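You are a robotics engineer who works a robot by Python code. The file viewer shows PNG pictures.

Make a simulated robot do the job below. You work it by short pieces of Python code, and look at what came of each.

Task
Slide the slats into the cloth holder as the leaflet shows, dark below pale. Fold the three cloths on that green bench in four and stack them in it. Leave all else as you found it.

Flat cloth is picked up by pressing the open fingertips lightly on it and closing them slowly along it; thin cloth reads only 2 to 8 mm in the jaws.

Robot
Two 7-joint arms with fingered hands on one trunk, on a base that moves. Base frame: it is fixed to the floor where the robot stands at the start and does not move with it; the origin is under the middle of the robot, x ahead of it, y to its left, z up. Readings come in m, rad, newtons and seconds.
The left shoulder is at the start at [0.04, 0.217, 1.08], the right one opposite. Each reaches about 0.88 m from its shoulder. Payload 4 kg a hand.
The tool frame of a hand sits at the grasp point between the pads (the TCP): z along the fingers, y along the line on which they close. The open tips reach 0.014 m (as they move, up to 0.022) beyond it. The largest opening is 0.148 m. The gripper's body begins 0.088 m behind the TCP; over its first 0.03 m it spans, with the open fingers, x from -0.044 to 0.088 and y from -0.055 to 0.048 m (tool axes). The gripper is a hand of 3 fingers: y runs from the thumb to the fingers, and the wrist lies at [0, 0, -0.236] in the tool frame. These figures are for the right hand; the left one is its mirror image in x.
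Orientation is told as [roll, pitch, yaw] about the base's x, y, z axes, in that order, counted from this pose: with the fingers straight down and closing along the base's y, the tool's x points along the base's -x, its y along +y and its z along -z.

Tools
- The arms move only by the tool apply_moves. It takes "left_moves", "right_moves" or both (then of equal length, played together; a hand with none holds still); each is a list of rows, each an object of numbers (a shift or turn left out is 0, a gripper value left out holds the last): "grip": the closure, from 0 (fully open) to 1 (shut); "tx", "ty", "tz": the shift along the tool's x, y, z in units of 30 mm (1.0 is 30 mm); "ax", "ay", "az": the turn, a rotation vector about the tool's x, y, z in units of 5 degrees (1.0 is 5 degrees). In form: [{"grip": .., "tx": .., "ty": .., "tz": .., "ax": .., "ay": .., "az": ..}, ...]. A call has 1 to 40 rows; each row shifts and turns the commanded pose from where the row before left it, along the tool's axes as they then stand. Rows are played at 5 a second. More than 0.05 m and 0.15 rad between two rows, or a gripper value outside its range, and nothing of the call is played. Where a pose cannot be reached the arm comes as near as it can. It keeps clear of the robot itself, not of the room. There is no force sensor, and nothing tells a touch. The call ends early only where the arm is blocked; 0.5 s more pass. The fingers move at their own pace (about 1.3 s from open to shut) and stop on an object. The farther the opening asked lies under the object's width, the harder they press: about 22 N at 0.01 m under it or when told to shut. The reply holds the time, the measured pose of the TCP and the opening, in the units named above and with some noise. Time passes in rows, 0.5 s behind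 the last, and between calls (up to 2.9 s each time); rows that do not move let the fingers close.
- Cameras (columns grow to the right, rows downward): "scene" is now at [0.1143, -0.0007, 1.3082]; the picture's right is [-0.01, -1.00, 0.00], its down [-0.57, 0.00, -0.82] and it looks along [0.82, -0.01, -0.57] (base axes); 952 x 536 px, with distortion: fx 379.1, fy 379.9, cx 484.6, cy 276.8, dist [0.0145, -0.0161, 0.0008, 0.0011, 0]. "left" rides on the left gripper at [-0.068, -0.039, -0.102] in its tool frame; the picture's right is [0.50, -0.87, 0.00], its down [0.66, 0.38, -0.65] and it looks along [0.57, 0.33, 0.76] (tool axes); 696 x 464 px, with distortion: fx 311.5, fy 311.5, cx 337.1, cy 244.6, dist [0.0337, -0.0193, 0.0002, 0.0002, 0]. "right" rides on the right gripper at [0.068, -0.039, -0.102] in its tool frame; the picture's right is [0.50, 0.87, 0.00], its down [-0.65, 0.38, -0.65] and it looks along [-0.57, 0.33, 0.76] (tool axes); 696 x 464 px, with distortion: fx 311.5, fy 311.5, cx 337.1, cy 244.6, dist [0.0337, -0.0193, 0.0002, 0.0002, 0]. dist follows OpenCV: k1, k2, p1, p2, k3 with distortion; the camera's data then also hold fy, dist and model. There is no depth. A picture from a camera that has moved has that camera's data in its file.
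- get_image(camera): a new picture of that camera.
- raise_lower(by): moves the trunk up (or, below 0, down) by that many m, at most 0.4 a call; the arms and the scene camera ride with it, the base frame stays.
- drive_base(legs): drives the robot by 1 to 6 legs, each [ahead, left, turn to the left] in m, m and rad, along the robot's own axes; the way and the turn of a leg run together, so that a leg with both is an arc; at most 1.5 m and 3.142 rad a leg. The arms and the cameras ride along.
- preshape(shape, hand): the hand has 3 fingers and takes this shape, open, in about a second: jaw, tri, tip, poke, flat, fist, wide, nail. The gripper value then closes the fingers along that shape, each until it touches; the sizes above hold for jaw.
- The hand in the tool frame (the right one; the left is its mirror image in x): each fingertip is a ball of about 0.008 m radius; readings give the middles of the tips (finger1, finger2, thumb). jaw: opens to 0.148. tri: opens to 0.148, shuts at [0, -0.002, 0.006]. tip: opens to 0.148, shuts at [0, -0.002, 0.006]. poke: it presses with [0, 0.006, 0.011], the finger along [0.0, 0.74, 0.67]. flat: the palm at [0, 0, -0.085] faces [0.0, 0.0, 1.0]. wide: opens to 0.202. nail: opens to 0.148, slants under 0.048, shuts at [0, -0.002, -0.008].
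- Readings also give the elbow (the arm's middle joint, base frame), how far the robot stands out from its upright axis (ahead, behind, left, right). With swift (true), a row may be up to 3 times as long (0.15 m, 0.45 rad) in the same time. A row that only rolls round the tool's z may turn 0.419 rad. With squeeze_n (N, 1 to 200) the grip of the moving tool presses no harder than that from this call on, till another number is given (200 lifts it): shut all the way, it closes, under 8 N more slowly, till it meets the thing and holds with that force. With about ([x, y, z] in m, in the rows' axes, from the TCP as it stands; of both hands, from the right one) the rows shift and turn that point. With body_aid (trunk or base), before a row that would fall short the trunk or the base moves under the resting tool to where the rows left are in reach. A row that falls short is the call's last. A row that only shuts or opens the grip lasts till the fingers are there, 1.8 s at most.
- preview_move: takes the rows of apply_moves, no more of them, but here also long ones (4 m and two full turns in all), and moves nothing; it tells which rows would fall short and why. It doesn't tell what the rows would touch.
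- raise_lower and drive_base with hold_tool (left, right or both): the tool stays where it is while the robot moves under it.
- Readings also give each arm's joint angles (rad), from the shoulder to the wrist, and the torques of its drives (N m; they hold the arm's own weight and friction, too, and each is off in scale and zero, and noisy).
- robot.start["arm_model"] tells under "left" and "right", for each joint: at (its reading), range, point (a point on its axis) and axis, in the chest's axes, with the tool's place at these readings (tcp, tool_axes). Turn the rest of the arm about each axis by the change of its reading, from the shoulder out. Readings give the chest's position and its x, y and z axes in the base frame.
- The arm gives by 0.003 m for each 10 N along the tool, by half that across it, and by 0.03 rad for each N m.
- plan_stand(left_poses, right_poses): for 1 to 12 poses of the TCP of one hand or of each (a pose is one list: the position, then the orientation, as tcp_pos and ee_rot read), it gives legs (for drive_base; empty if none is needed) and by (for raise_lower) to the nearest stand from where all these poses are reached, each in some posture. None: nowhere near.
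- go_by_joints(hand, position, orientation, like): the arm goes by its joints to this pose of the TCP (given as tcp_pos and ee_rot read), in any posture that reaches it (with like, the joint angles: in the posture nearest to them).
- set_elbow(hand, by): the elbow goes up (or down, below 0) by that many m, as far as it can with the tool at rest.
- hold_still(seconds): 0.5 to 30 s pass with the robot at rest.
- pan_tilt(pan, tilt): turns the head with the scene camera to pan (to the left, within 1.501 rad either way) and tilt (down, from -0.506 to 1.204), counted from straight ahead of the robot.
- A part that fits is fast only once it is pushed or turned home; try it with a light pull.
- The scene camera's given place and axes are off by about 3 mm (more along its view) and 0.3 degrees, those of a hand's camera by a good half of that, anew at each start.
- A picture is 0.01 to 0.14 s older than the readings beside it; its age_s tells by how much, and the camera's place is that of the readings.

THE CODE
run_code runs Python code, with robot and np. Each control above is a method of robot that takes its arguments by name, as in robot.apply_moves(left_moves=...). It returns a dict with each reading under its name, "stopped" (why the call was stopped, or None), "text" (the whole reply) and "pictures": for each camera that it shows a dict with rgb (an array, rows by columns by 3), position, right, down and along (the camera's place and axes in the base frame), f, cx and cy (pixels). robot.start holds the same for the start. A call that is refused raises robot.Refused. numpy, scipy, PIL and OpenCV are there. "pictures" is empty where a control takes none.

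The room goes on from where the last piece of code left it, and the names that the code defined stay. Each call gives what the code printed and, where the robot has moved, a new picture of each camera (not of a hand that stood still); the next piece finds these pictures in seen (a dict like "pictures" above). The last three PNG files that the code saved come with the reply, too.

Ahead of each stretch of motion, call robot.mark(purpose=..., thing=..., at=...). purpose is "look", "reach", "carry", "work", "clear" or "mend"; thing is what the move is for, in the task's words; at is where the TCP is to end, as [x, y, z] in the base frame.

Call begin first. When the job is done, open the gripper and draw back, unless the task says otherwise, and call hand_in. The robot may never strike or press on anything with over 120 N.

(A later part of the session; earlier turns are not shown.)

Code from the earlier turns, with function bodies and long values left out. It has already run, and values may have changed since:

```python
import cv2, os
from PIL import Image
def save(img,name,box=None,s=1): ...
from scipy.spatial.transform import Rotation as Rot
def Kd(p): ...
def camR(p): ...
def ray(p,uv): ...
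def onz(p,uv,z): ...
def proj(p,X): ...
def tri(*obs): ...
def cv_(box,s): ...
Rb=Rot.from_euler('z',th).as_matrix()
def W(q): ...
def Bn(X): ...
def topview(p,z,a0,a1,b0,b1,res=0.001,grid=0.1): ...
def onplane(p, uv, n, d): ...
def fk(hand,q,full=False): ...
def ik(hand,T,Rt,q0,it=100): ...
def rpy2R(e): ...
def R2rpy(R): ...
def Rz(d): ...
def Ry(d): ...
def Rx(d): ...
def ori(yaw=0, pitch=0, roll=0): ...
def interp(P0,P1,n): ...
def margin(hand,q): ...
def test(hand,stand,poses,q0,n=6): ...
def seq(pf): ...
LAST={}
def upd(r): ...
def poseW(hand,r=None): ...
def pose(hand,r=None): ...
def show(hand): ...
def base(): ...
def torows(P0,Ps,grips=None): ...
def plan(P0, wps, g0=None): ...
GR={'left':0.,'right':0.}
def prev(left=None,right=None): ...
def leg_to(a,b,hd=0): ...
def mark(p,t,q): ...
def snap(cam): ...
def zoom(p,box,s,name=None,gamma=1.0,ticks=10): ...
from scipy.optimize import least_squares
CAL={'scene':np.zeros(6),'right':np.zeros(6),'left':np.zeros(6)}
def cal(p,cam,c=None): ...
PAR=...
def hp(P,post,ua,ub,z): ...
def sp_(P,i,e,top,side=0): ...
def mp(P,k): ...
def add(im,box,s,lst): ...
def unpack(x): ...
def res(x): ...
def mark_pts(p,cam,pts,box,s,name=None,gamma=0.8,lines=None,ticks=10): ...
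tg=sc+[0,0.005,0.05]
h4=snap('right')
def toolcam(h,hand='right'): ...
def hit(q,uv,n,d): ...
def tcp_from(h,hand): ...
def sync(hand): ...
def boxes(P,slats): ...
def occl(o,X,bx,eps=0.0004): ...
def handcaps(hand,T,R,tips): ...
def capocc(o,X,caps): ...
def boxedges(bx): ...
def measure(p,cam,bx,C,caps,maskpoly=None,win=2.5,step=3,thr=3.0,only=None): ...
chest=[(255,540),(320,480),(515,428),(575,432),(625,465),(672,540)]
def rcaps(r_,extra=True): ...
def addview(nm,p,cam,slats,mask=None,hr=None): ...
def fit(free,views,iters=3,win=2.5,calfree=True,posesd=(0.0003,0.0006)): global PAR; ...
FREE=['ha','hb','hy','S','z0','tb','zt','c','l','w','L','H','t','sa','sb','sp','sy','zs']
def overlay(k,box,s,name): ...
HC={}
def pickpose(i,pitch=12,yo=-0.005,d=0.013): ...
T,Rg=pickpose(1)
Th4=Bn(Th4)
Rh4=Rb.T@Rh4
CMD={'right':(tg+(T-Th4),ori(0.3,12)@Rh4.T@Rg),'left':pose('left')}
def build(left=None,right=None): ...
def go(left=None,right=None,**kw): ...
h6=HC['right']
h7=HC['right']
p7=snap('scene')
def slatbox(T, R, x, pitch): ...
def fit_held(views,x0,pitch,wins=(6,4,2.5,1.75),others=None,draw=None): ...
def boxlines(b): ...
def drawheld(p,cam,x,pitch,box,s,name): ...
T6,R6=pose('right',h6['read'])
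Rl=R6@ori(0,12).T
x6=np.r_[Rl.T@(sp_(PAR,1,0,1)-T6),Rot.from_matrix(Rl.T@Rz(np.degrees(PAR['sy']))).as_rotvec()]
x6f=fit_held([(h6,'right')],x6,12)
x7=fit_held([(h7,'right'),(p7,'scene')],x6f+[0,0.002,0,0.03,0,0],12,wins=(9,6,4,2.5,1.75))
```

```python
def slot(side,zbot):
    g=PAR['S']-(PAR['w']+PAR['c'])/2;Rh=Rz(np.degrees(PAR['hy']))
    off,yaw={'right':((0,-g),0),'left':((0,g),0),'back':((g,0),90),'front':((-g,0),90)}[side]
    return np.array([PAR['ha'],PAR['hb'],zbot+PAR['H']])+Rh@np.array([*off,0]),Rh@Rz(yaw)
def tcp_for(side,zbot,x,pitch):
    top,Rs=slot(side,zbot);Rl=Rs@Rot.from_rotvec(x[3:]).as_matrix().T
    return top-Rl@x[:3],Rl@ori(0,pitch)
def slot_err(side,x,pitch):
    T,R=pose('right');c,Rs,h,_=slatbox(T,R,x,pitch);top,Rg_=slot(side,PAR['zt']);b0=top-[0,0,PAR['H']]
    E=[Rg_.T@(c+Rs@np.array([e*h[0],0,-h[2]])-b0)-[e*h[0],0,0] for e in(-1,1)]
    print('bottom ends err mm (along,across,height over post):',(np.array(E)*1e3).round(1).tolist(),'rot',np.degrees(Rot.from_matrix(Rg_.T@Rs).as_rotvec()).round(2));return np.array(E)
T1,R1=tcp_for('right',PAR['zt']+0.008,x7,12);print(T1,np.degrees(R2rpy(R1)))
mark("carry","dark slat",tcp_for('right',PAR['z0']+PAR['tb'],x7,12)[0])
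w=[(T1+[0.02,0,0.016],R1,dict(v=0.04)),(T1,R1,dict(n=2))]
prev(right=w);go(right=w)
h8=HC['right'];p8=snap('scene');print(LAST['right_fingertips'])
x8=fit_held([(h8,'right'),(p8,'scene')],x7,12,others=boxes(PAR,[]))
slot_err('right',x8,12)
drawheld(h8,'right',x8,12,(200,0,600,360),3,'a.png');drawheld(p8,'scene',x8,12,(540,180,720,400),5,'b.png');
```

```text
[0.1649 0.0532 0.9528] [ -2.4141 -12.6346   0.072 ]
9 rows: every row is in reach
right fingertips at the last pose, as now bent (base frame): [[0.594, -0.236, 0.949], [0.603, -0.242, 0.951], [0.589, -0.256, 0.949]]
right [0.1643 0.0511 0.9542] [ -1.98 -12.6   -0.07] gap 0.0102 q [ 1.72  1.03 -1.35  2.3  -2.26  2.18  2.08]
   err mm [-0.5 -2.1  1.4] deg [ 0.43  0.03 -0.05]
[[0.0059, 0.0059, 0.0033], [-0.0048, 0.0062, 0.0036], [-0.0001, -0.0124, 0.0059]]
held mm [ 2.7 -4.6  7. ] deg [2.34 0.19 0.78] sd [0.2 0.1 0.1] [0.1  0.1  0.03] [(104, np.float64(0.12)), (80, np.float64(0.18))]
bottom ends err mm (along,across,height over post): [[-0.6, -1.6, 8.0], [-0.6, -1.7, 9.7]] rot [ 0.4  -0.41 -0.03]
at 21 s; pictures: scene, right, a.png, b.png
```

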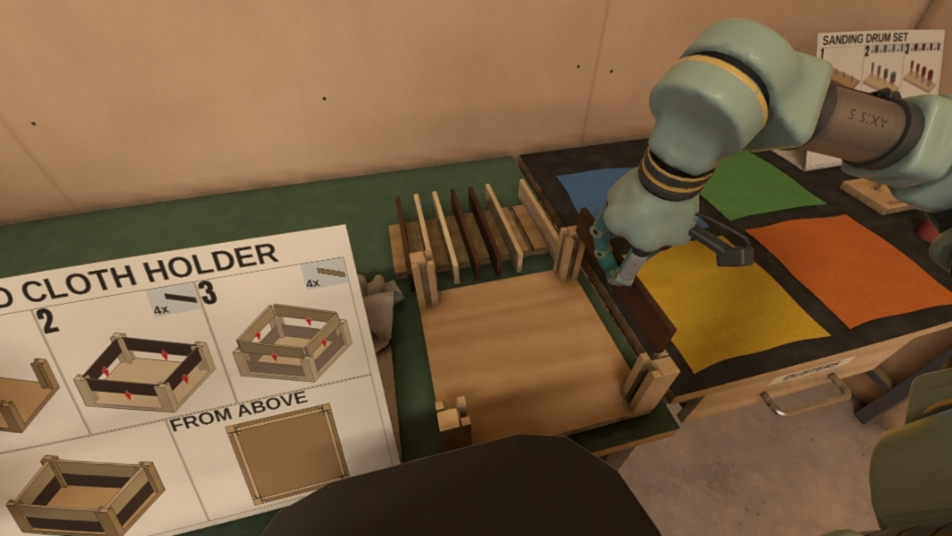

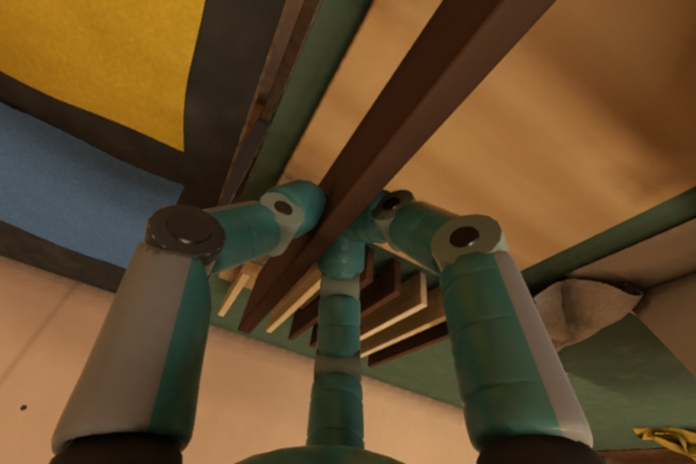

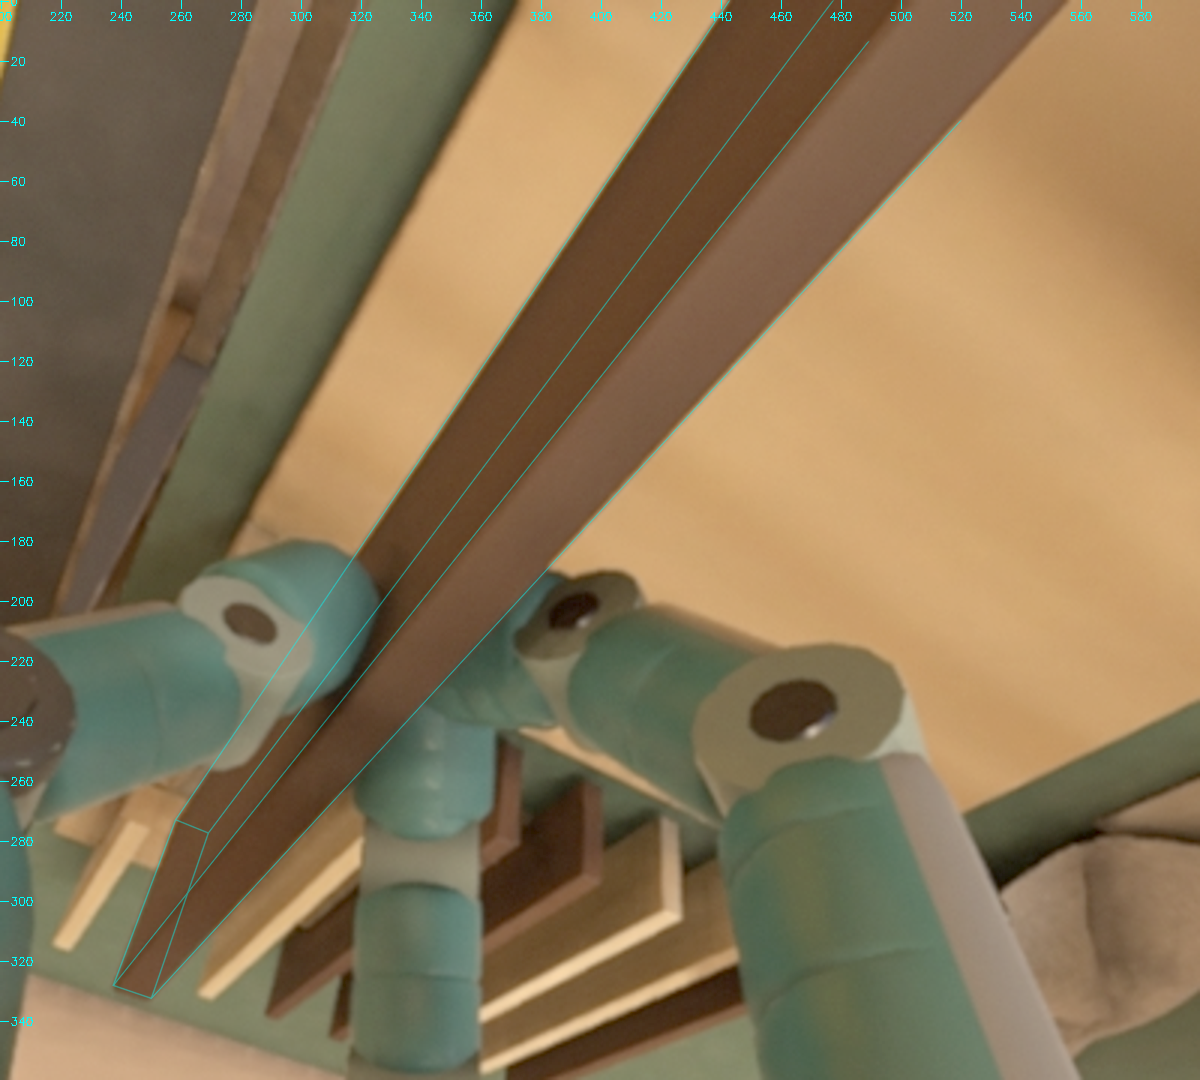

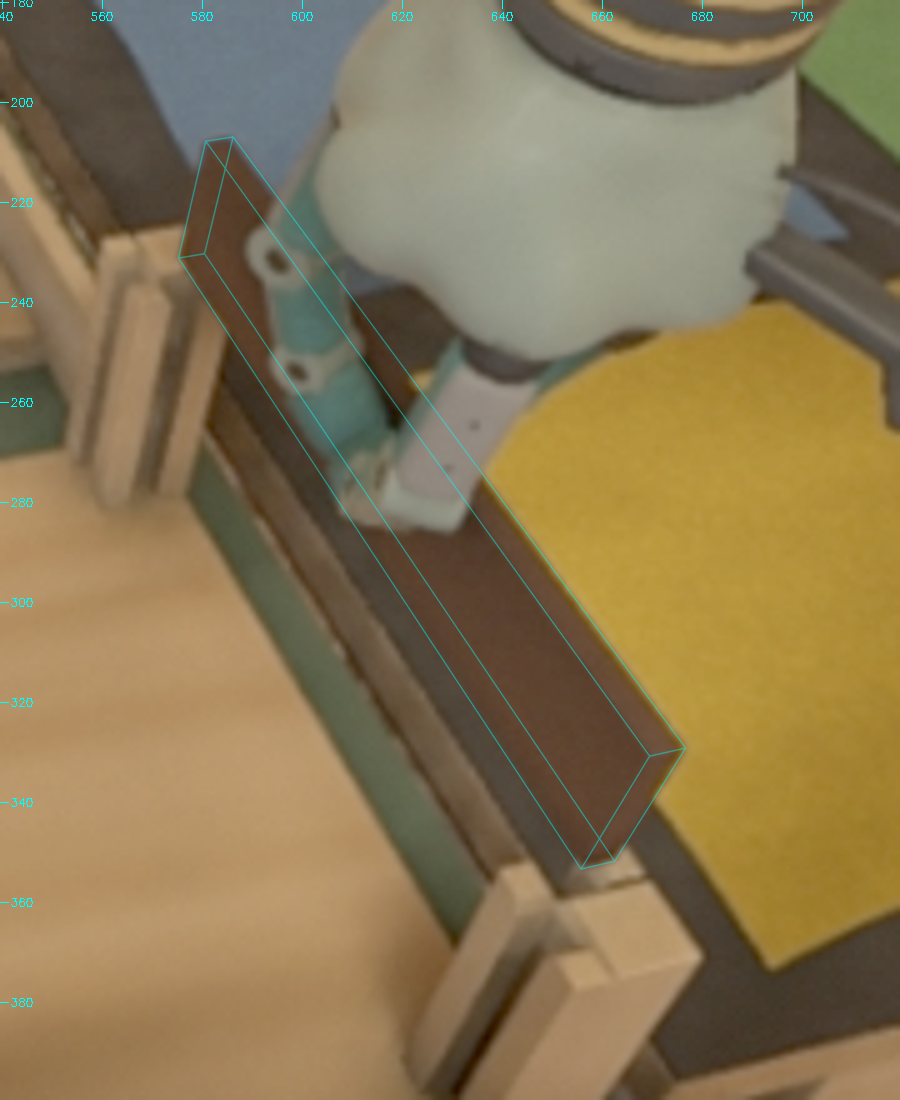

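```python
mark("work","dark slat",tcp_for('right',PAR['z0']+PAR['tb'],x8,12)[0])
def ins(side,z,x,pitch,corr=(0,0,0)):
    T,R=tcp_for(side,z,x,pitch);return T+np.array(corr),R
cr=[0.0003,0.001,0]
go(right=[(*ins('right',PAR['zt']+0.004,x8,12,cr),dict(n=1)),(*ins('right',PAR['zt']-0.014,x8,12,cr),dict(n=4))])
h9=HC['right'];p9=snap('scene');print(LAST['right_fingertips'])
x9=fit_held([(h9,'right'),(p9,'scene')],x8,12,others=boxes(PAR,[]))
slot_err('right',x9,12)
drawheld(p9,'scene',x9,12,(540,190,720,420),5,'b.png');
```

```text
right [0.1645 0.0522 0.9324] [ -2.57 -12.28   0.12] gap 0.0102 q [ 1.67  1.02 -1.37  2.32 -2.3   2.15  2.11]
   err mm [-1.  -1.8  1.1] deg [-0.17 -0.09  0.04]
[[0.0059, 0.0059, 0.0033], [-0.0048, 0.0062, 0.0036], [-0.0001, -0.0124, 0.0059]]
held mm [ 3.3 -4.6  6.8] deg [2.35 0.24 0.78] sd [0.3 0.1 0.2] [0.11 0.11 0.04] [(101, np.float64(0.12)), (68, np.float64(0.14))]
bottom ends err mm (along,across,height over post): [[-0.1, -1.0, -13.1], [-0.1, -0.8, -12.9]] rot [-0.16 -0.04  0.04]
at 23 s; pictures: scene, right, b.png
```

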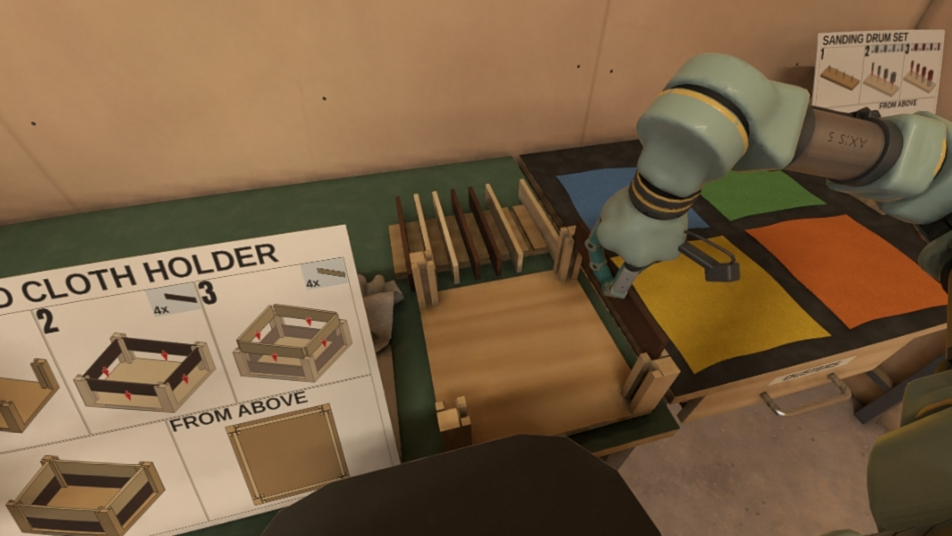

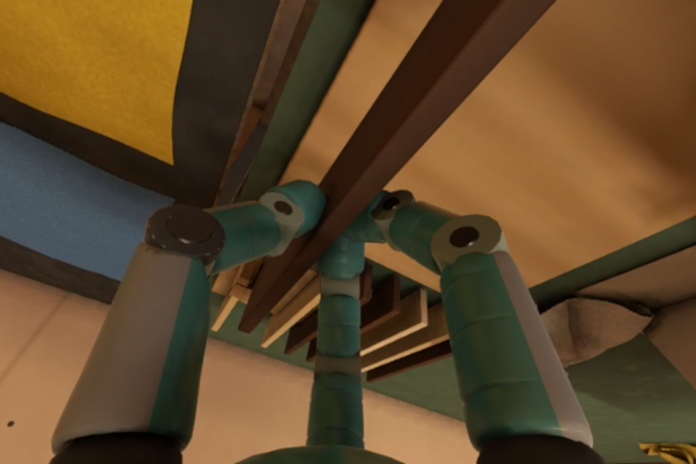

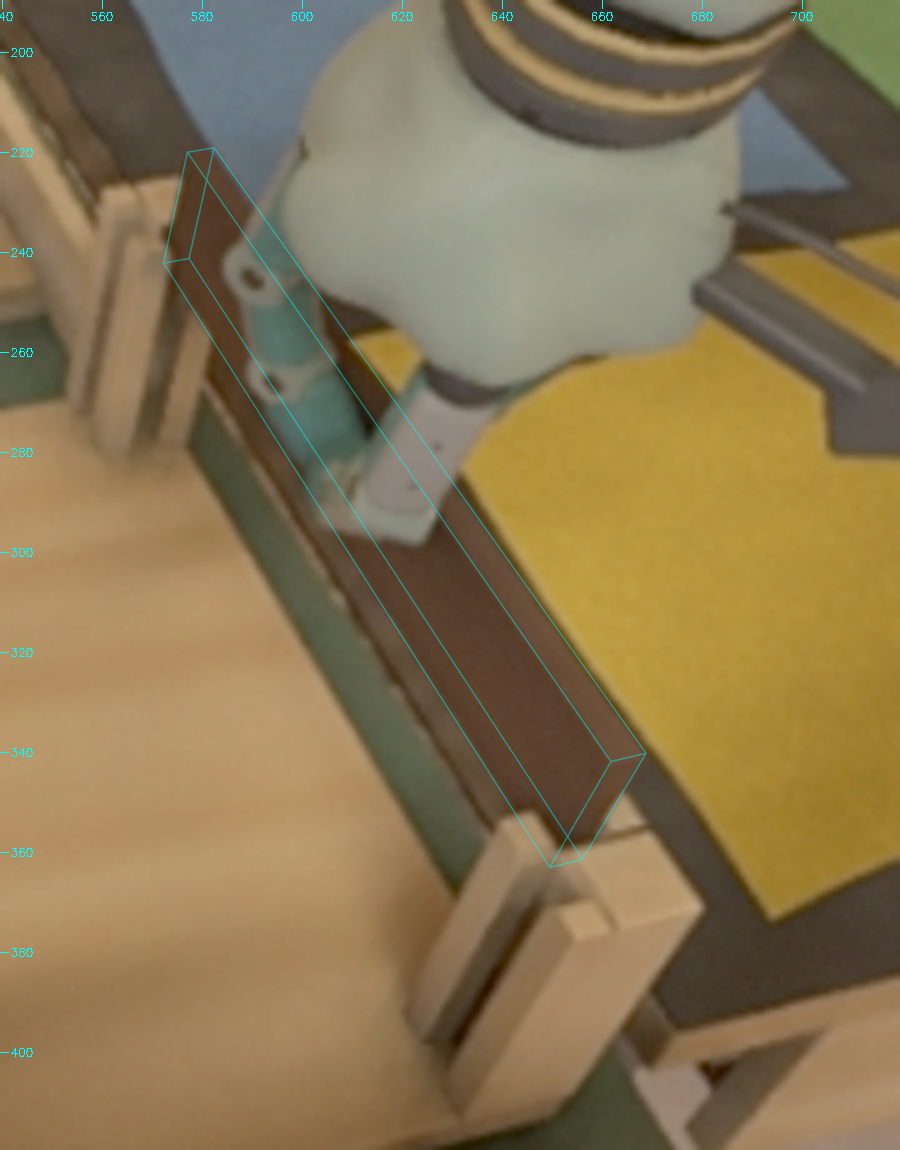

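```python
zbase=PAR['z0']+PAR['tb']
cr=[0.0005,0.0016,-0.001]
Tb,Rb_=ins('right',zbase,x9,12,cr)
go(right=[(Tb+[0,0,0.008],Rb_,dict(v=0.02)),(Tb,Rb_,dict(n=2))])
h10=HC['right'];p10=snap('scene')
x10=fit_held([(h10,'right'),(p10,'scene')],x9,12,others=boxes(PAR,[]))
E=slot_err('right',x10,12);print('over base',E[:,2]+PAR['zt']-zbase)
if abs(E[:,2]+PAR['zt']-zbase).max()<0.004:
    mark("clear","dark slat",Tb+[0,0,0.09])
    go(right=[(None,None,dict(n=1,g=0.815))])
    T,Rg=pickpose(3)
    mark("reach","dark slat",T)
    go(right=[(Tb+[0,0.002,0.04],None,dict(n=2)),(Tb+[0.04,0.02,0.09],None,dict(n=2)),([0.33,0.14,0.945],Rg,dict(v=0.045)),(T+[0,0,0.04],Rg,dict(v=0.04))])
    h11=HC['right'];p11=snap('scene')
```

```text
right [0.1638 0.0538 0.8509] [ -2.53 -12.53   0.06] gap 0.0098 q [ 1.46  1.04 -1.42  2.36 -2.46  2.    2.21]
   err mm [-1.3 -0.7  1.6] deg [-0.12 -0.29 -0.01]
held mm [ 4.4 -5.5  8.6] deg [2.77 1.12 0.66] sd [1.4 0.1 0.3] [0.13 0.18 0.07] [(84, np.float64(0.17)), (36, np.float64(0.23))]
bottom ends err mm (along,across,height over post): [[-0.2, 0.6, -91.5], [-0.2, -0.0, -93.8]] rot [ 0.31  0.59 -0.15]
over base [0.0036 0.0013]
right [0.1628 0.0538 0.8518] [ -2.57 -12.35   0.09] gap 0.0278 q [ 1.46  1.04 -1.42  2.36 -2.46  2.    2.21]
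   err mm [-2.3 -0.8  2.5] deg [-0.17 -0.11  0.01]
right [0.4272 0.167  0.8877] [ -0.2  -11.9    0.27] gap 0.0286 q [ 1.58  0.37 -1.44  1.12 -2.36  1.87  1.72]
   err mm [-3.4 -0.8  2.2] deg [-0.19  0.1  -0.04]
at 29 s; pictures: scene, right
```

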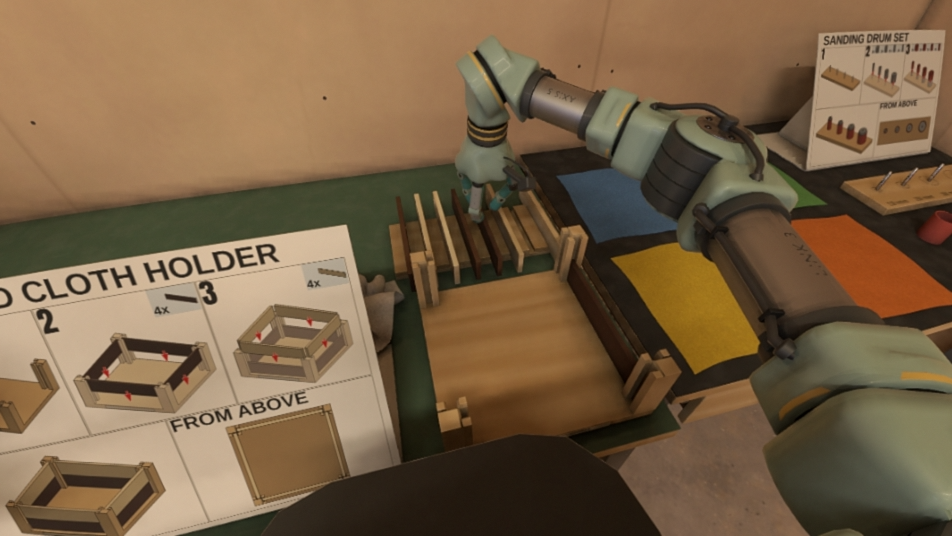

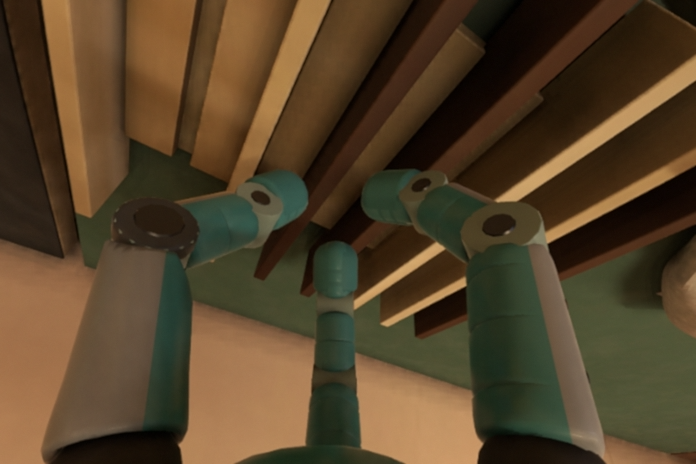

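```python
PLACED=[('right',0)];RACK=[0,2,3,4,5,6,7]
_boxes=boxes
def boxes(P,slats,placed=None):
    out=_boxes(P,[s for s in slats if not isinstance(s,tuple)])
    g=P['S']-(P['w']+P['c'])/2;Rh=Rz(np.degrees(P['hy']))
    for side,lev in [s for s in slats if isinstance(s,tuple)]:
        off,yaw={'right':((0,-g),0),'left':((0,g),0),'back':((g,0),90),'front':((-g,0),90)}[side]
        out.append((np.array([P['ha'],P['hb'],P['z0']+P['tb']+P['H']*(lev+0.5)])+Rh@np.array([*off,0]),Rh@Rz(yaw),np.array([P['L'],P['t'],P['H']])/2,'rack'))
    return out
def recheck(nm,p,cam='scene',apply=True,free=['ha','hb','hy','sa','sb','sy']):
    global PAR
    addview(nm,p,cam,RACK+PLACED,[chest] if cam=='scene' else None);old=dict(PAR)
    import io,contextlib
    with contextlib.redirect_stdout(io.StringIO()): fit(free,[nm],2,2.5,calfree=False,posesd=(1e-5,1e-5))
    print('shift mm/mrad',{k:round((PAR[k]-old[k])*1e3,1) for k in free})
    if not apply: PAR=old
recheck('p11',p11,apply=False)
def anchor(h='right',k=1.0):
    T,R=pose(h);Tc,Rc=CMD[h];CMD[h]=(Tc+k*(T-Tc),Rc)
anchor(k=0.7)
mark("reach","dark slat",T)
go(right=[(T,Rg,dict(n=3)),(None,None,dict(n=1,g=1.0))])
print(LAST['right_fingertips'])
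mark("carry","dark slat",tcp_for('back',zbase,x9,12)[0])
go(right=[(T+[0,0,0.02],None,dict(n=2)),(T+[0,0,0.125],None,dict(n=3))])
RACK.remove(3)
h=HC['right'];p=snap('scene');print(LAST['right_fingertips'])
x=fit_held([(h,'right'),(p,'scene')],x8,12,wins=(9,6,4,2.5,1.75))
drawheld(h,'right',x,12,(220,0,600,345),2,'a.png');
T1,R1=tcp_for('back',PAR['zt']+0.008,x,12)
w=[(T1+[0.0,0,0.016],R1,dict(v=0.04,w=0.14)),(T1,R1,dict(n=2))]
prev(right=w);
```

```text
shift mm/mrad {'ha': np.float64(0.1), 'hb': np.float64(-0.0), 'hy': np.float64(0.1), 'sa': np.float64(0.5), 'sb': np.float64(-0.0), 'sy': np.float64(-0.3)}
right [0.4301 0.1681 0.844 ] [ -0.27 -11.97   0.17] gap 0.0125 q [ 1.5   0.36 -1.44  1.12 -2.38  1.8   1.75]
   err mm [-0.5  0.3 -1.5] deg [-0.26  0.03 -0.16]
[[0.0143, 0.0085, 0.0052], [-0.0105, 0.0071, 0.0071], [0.0001, -0.0158, 0.0066]]
right [0.4313 0.1685 0.9703] [ -0.27 -11.87   0.18] gap 0.0119 q [ 1.74  0.32 -1.48  1.01 -2.3   1.98  1.6 ]
   err mm [ 0.7  0.7 -0.2] deg [-0.26  0.13 -0.15]
[[0.0074, 0.0056, 0.0016], [-0.004, 0.006, 0.0039], [-0.0003, -0.0126, 0.0053]]
held mm [ 1.6 -5.   8.6] deg [2.14 0.97 1.27] sd [0.7 0.1 0.2] [0.1  0.14 0.05] [(102, np.float64(0.1)), (81, np.float64(0.16))]
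14 rows: every row is in reach
right fingertips at the last pose, as now bent (base frame): [[0.753, -0.213, 0.948], [0.759, -0.204, 0.948], [0.773, -0.217, 0.947]]
at 32 s; pictures: scene, right, a.png
```

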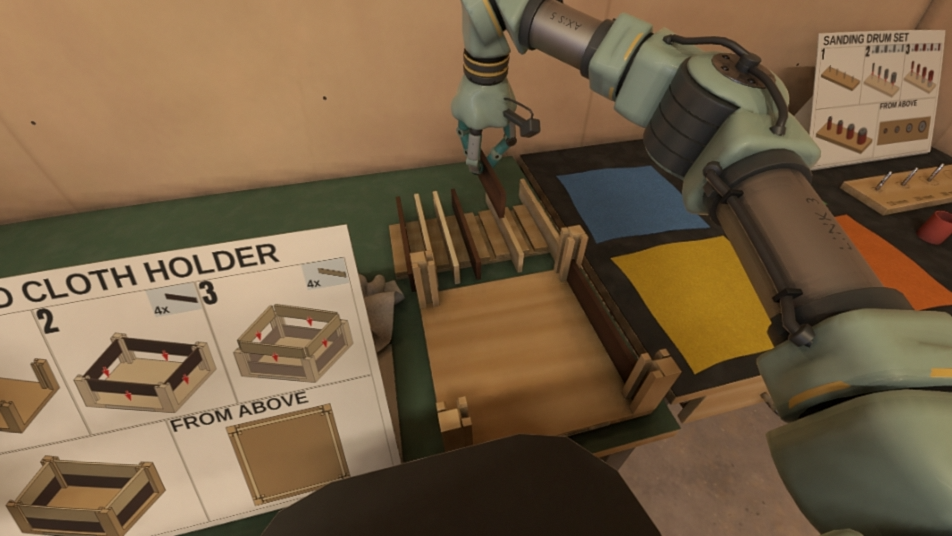

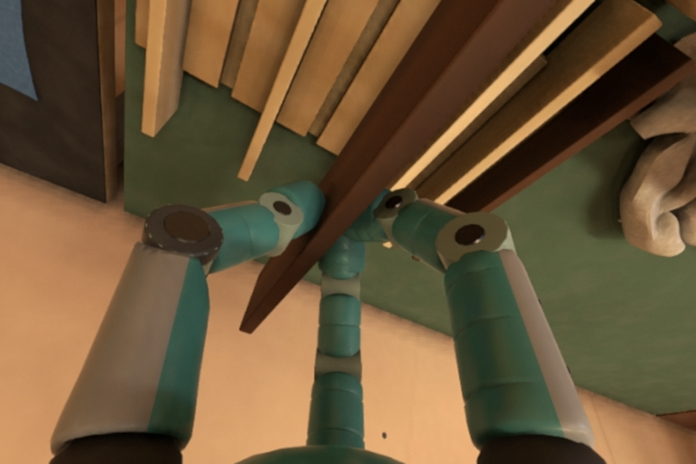

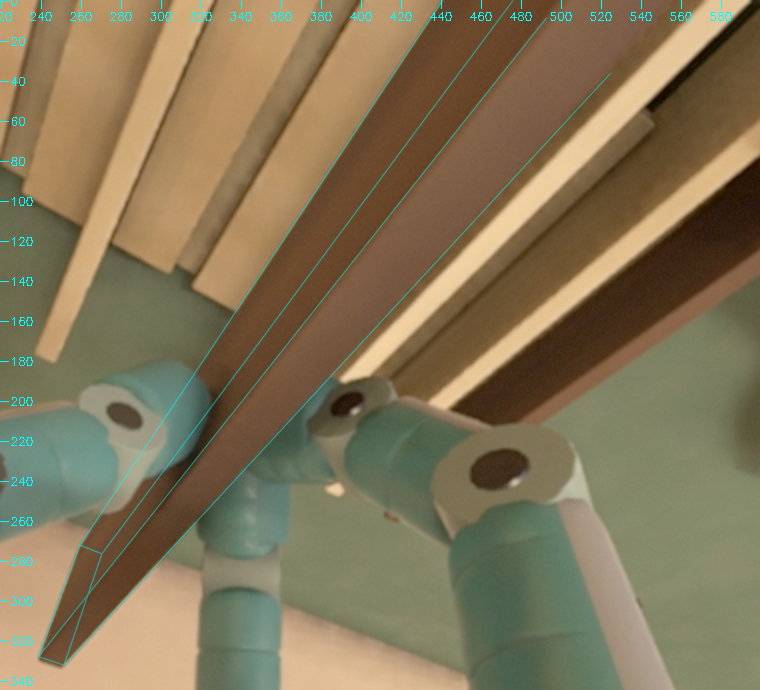

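```python
go(right=w)
h=HC['right'];p=snap('scene');print(LAST['right_fingertips'])
x=fit_held([(h,'right'),(p,'scene')],x,12,others=boxes(PAR,PLACED))
E=slot_err('back',x,12)
drawheld(h,'right',x,12,(200,0,600,360),2.5,'a.png');drawheld(p,'scene',x,12,(400,170,610,300),6,'b.png');
```

```text
right [0.2864 0.1699 0.9515] [ -2.21 -12.71  89.38] gap 0.0119 q [ 1.72  0.66 -1.47  1.66 -1.94  1.87  0.44]
   err mm [ 2.1  0.2 -0.2] deg [-0.28 -0.01 -0.14]
[[0.0074, 0.0056, 0.0016], [-0.004, 0.006, 0.0039], [-0.0003, -0.0126, 0.0053]]
held mm [ 1.  -3.9  8.2] deg [0.91 0.16 1.42] sd [0.2 0.1 0.1] [0.11 0.11 0.04] [(82, np.float64(0.31)), (104, np.float64(0.19))]
bottom ends err mm (along,across,height over post): [[-0.0, -2.0, 6.4], [-0.0, -2.0, 8.4]] rot [-1.26 -0.51  0.01]
at 36 s; pictures: scene, right, a.png, b.png
```

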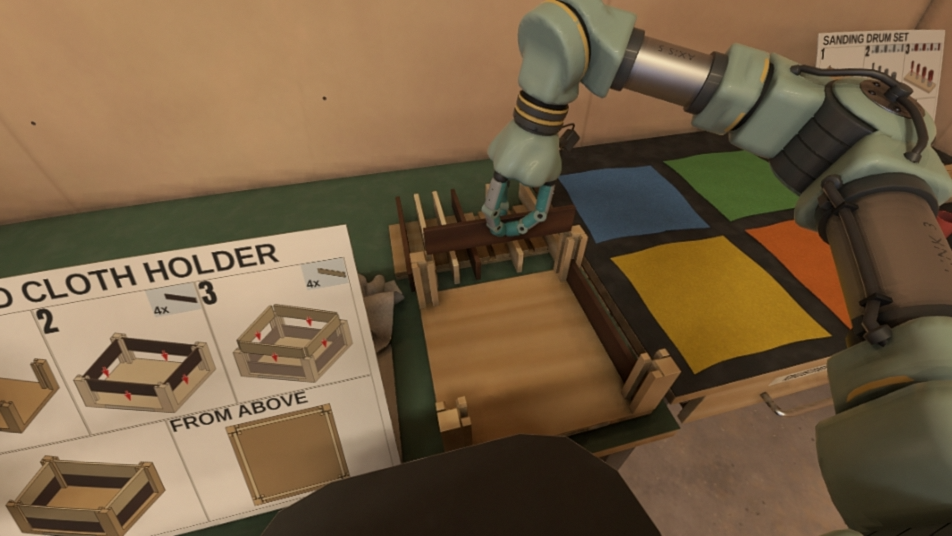

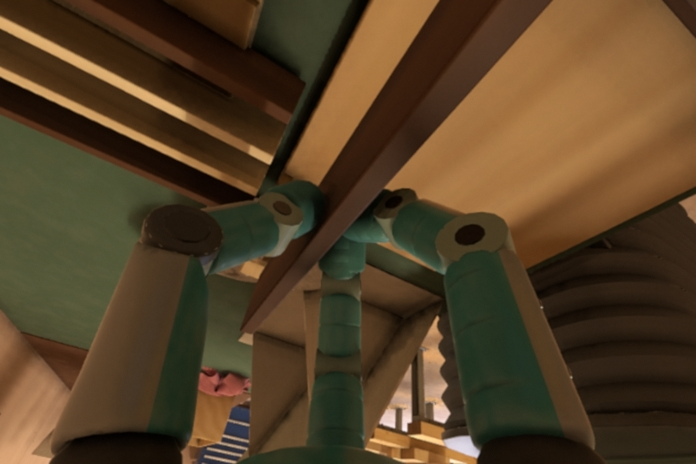

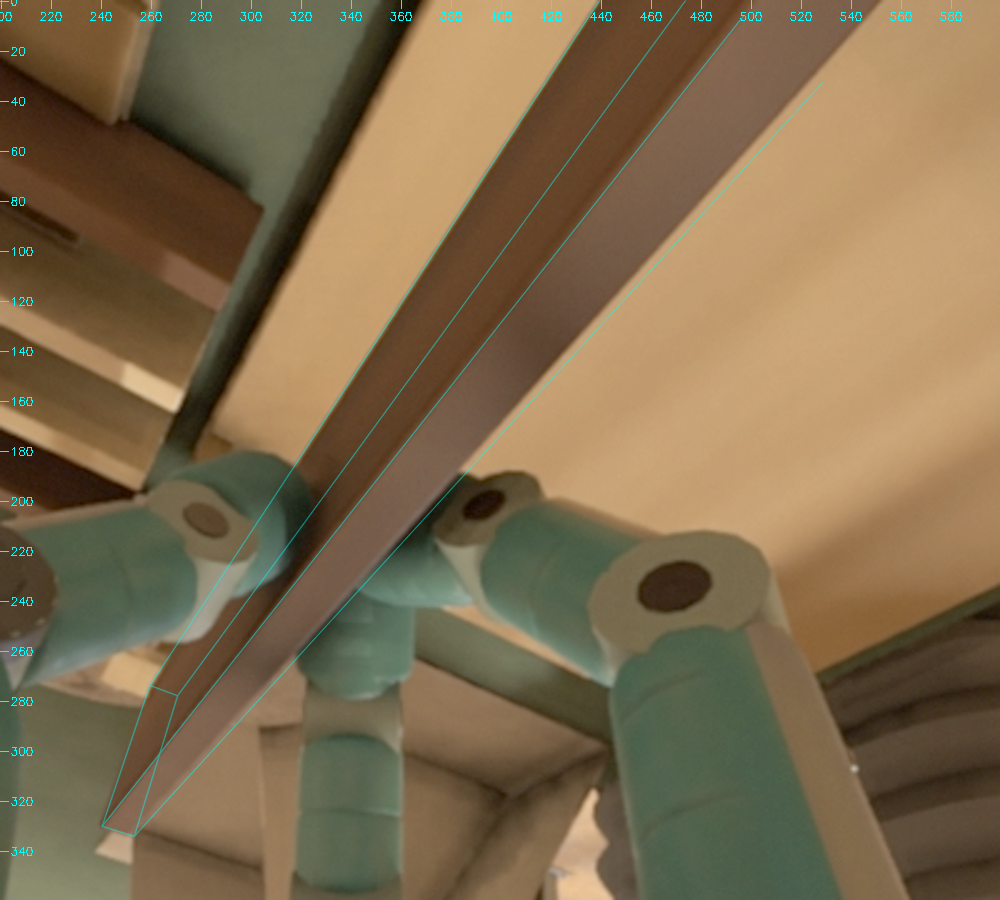

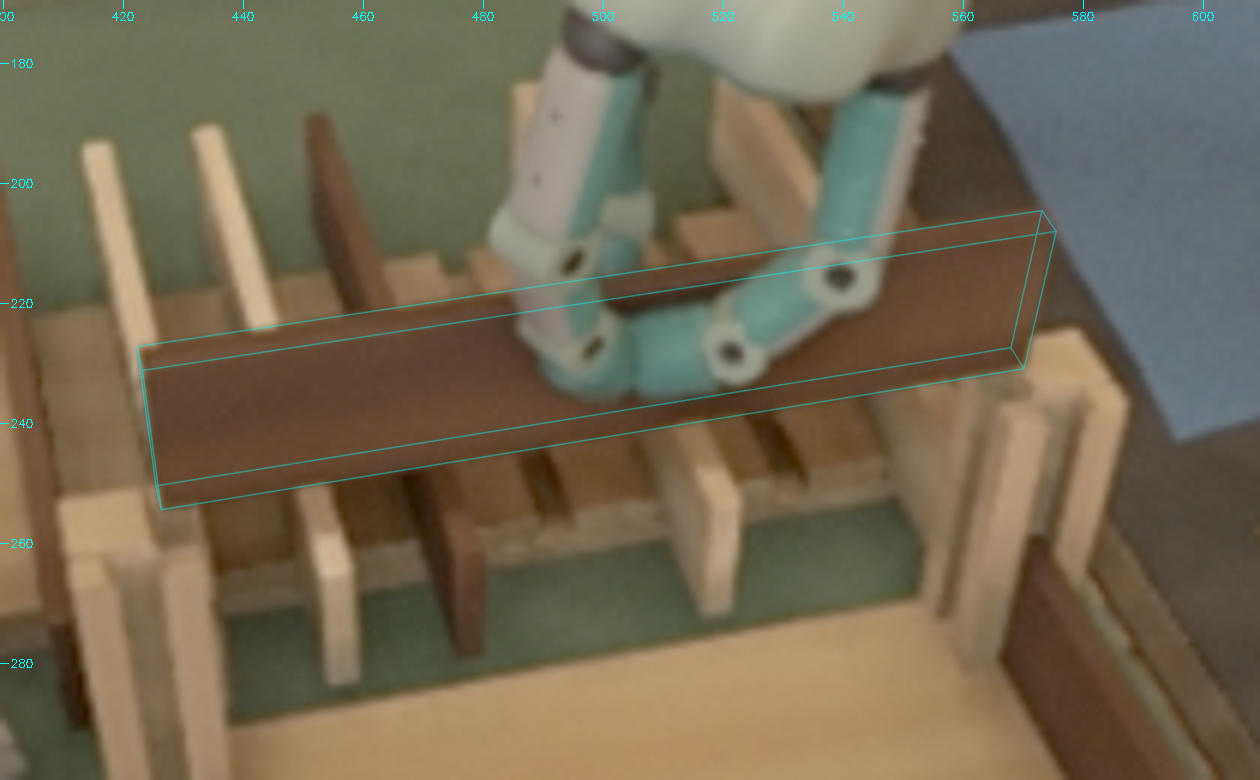

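```python
_boxes2=boxes
def boxes(P,slats):
    ex=[s[1] for s in slats if isinstance(s,tuple) and s[0]=='occ']
    return _boxes2(P,[s for s in slats if not(isinstance(s,tuple) and s[0]=='occ')])+ex
def occ(p,x,pitch=12):
    T,R=pose('right',p['read']);c,Rs,hh,_=slatbox(T,R,x,pitch);return ('occ',(c,Rs,hh+0.002,'rack'))
h12,p12=h,p
addview('h12',h12,'right',RACK+PLACED+[occ(h12,x)]);addview('h7',h7,'right',[0,2,3,4,5,6,7,occ(h7,x7)]);addview('h8',h8,'right',[0,2,3,4,5,6,7,occ(h8,x8)]);addview('h11',h11,'right',[0,2,3,4,5,6,7]+PLACED)
MS=fit(FREE,['p0','h0','pR','p3','h3','p4','h4','h12','h7','h8','h11'],2,2.5)
x=fit_held([(h12,'right'),(p12,'scene')],np.r_[0.0016,-0.005,0.008,np.radians([2.14,0.6,1.27])],12,wins=(4,3,2.5,1.75),others=boxes(PAR,PLACED))
E=slot_err('back',x,12)
x_=fit_held([(h12,'right')],x,12,wins=(4,3,2.5,1.75),others=boxes(PAR,PLACED));slot_err('back',x_,12);
```

```text
{'ha': (0.1669, 0.0003), 'hb': (0.1698, 0.0003), 'hy': (0.0058, 0.0006), 'S': (0.1377, 0.0001), 'z0': (0.8018, 0.0011), 'tb': (0.0117, 0.0002), 'zt': (0.9085, 0.0011), 'c': (0.0214, 0.0001), 'l': (0.0107, 0.0001), 'w': (0.0108, 0.0001), 'L': (0.2264, 0.0003), 'H': (0.044, 0.0002), 't': (0.0088, 0.0), 'sa': (0.4311, 0.0003), 'sb': (0.1812, 0.0003), 'sp': (0.0379, 0.0), 'sy': (0.0054, 0.0007), 'zs': (0.8088, 0.0011)}
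{'scene': array([-0.001 , -0.0031,  0.0014,  0.0003, -0.0032, -0.0011]), 'right': array([ 0.0006, -0.0019, -0.0007,  0.0004,  0.0012, -0.0056]), 'left': array([0., 0., 0., 0., 0., 0.])}
p0 589 0.14 [-0.0001 -0.0001 -0.      0.0001  0.      0.0002]
h0 421 0.16 [ 0.0001 -0.0003 -0.0001  0.0004  0.0001  0.0005]
pR 502 0.14 [-0.0002 -0.0001 -0.      0.     -0.0004 -0.0002]
p3 815 0.13 [ 0.0002  0.0001  0.     -0.0001  0.0002 -0.    ]
h3 1128 0.14 [-0.0003  0.0003 -0.0001 -0.0005 -0.0003 -0.0002]
p4 934 0.12 [ 0.0001  0.0001  0.     -0.0001  0.0001 -0.    ]
h4 318 0.18 [ 0.0001 -0.0002 -0.0002  0.0001  0.0003 -0.0004]
h12 265 0.14 [-0.0001  0.0001 -0.0001 -0.0003 -0.0003  0.0003]
h7 312 0.13 [-0.      0.0003 -0.0003 -0.0002 -0.0001  0.0003]
h8 272 0.14 [ 0.0004 -0.      0.0003 -0.0003  0.0007 -0.0011]
h11 330 0.23 [-0.0001 -0.0003  0.0005  0.0008 -0.0003  0.0005]
held mm [ 0.4 -4.4  7.2] deg [1.33 0.69 1.19] sd [0.2 0.1 0.1] [0.14 0.11 0.04] [(81, np.float64(0.33)), (105, np.float64(0.18))]
bottom ends err mm (along,across,height over post): [[-0.4, -2.2, 6.4], [-0.4, -3.1, 6.4]] rot [-0.83  0.   -0.23]
held mm [ 3.6 -2.4  3.5] deg [-0.02 -1.97  0.73] sd [2.7 0.3 0.6] [0.17 0.41 0.16] [(91, np.float64(0.22))]
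bottom ends err mm (along,across,height over post): [[5.1, -0.7, -2.6], [4.8, -3.1, 7.9]] rot [-2.21 -2.64 -0.65]
at 36 s; pictures: none, as the robot has not moved
```

```python
zbase=PAR['z0']+PAR['tb']
x=np.r_[0.0008,-0.0046,0.0078,np.radians([1.7,0.5,1.3])]
slot_err('back',x,12)
anchor(k=0.85)
mark("work","dark slat",tcp_for('back',zbase,x,12)[0])
go(right=[(*ins('back',PAR['zt']+0.004,x,12),dict(n=1)),(*ins('back',PAR['zt']-0.014,x,12),dict(n=4))])
h=HC['right'];p=snap('scene');print(LAST['right_fingertips'])
x2=fit_held([(h,'right'),(p,'scene')],x,12,wins=(4,3,2.5,1.75),others=boxes(PAR,PLACED))
slot_err('back',x2,12)
drawheld(p,'scene',x2,12,(400,170,610,300),6,'b.png');
```

```text
bottom ends err mm (along,across,height over post): [[0.2, -2.3, 6.6], [0.2, -2.8, 7.3]] rot [-0.46 -0.19 -0.12]
right [0.2841 0.1695 0.9312] [ -1.73 -12.88  89.45] gap 0.0122 q [ 1.68  0.68 -1.48  1.68 -1.95  1.83  0.46]
   err mm [-0.  -0.4  0.7] deg [ 0.37 -0.    0.04]
[[0.0074, 0.0056, 0.0016], [-0.0047, 0.0057, 0.0033], [-0.0003, -0.0126, 0.0053]]
held mm [-1.2 -4.6  7.7] deg [ 0.61 -3.99  1.12] sd [0.3 0.1 0.1] [0.15 0.12 0.04] [(80, np.float64(0.36)), (93, np.float64(0.2))]
bottom ends err mm (along,across,height over post): [[1.8, -0.8, -22.9], [1.0, -0.9, -3.7]] rot [-1.14 -4.85 -0.08]
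at 37 s; pictures: scene, right, b.png
```

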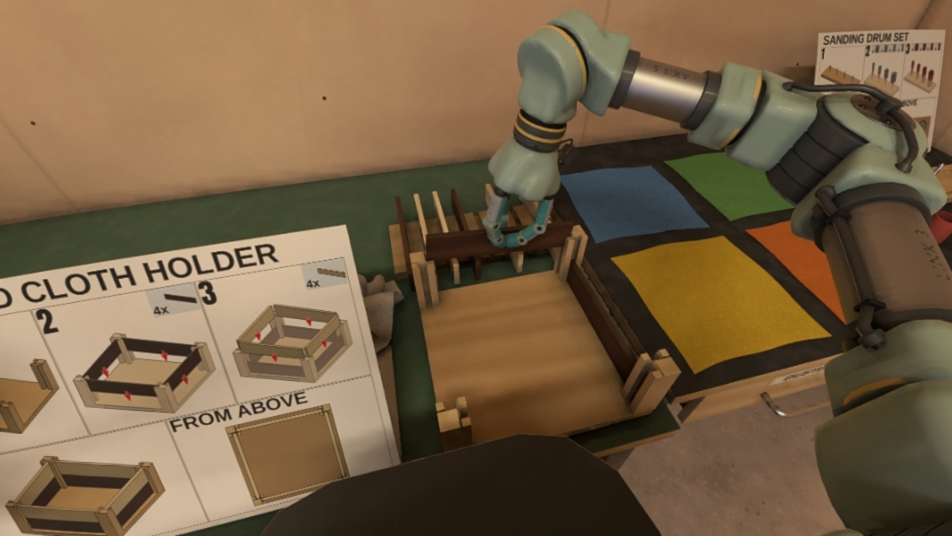

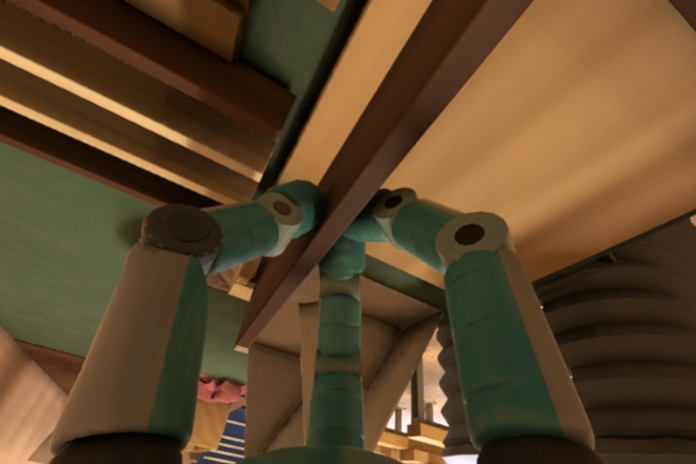

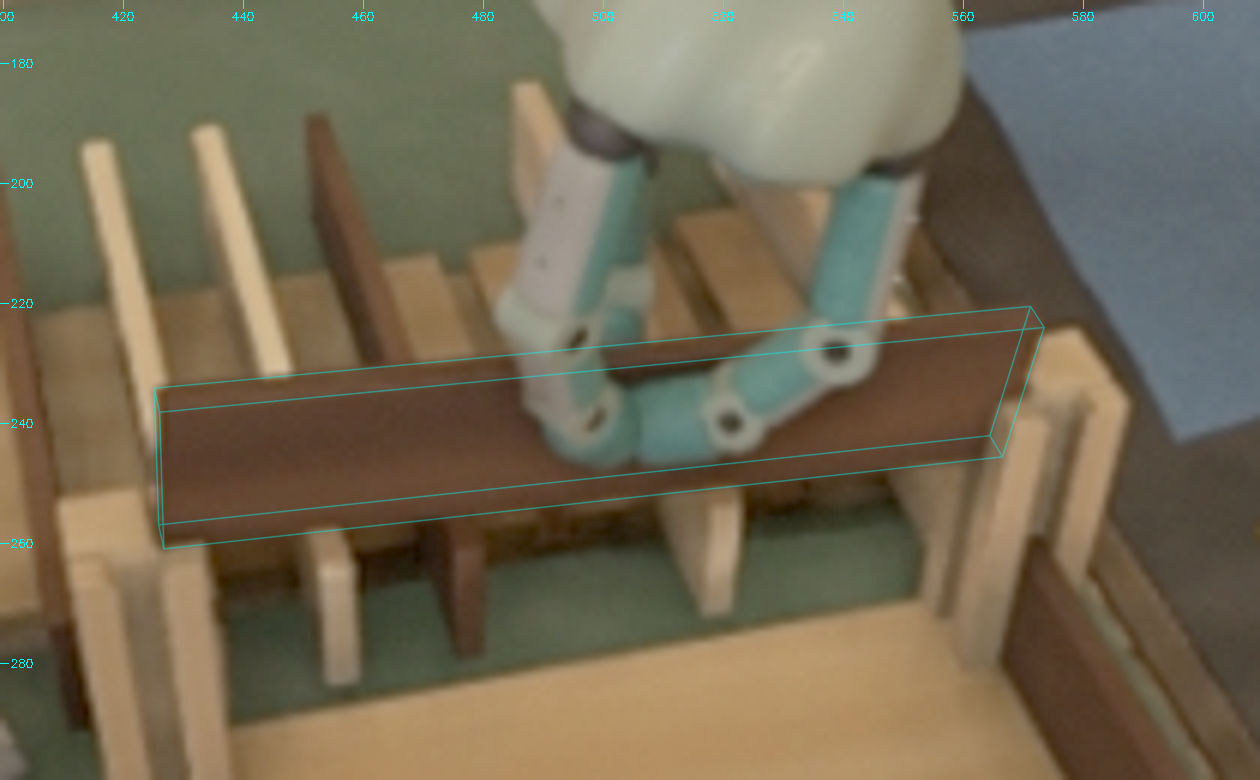

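```python
def drawall(p,cam,bx,box,s,name=None,alpha=0.45):
    q=cal(p,cam);o=Bn(q['position']);im=zoom(p,box,s,None,0.6,10);im0=im.copy()
    for bi,ax,v in boxedges([(b[0],b[1],b[2],'x') for b in bx]):
        c,R,hh,nm=bx[bi];e=np.zeros(3);e[ax]=1;n=int(hh[ax]*2/0.0007)+2
        X=c+((v+np.linspace(-1,1,n)[:,None]*e)*hh)@R.T;cc=(W(X)-q['position'])@camR(q)
        ok=~occl(o,X,bx)&(np.hypot(cc[:,0],cc[:,1])<1.6*cc[:,2])
        if ok.any():
            for u in proj(q,W(X[ok])): cv2.circle(im,tuple(((u+0.5-box[:2])*s).astype(int)),1,(0,255,255) if nm=='held' else (255,0,0),-1)
    im=cv2.addWeighted(im,alpha,im0,1-alpha,0)
    if name: Image.fromarray(im).save(name)
    return im
T,R=pose('right');bx=[slatbox(T,R,x2,12)]+[b for b in boxes(PAR,PLACED) if b[3]!='leaf']
a=drawall(h,'right',bx,(205,250,305,360),7);b=zoom(h,(205,250,305,360),7,None,0.6)
Image.fromarray(np.hstack([a,b])).save('a.png')
a=drawall(p,'scene',bx,(402,226,452,276),14);b=zoom(p,(402,226,452,276),14,None,0.6)
Image.fromarray(np.hstack([a,b])).save('b.png')
drawheld(h,'right',x2,12,(200,0,600,360),2.5,'c.png');
```

```text
at 37 s; pictures: a.png, b.png, c.png
```

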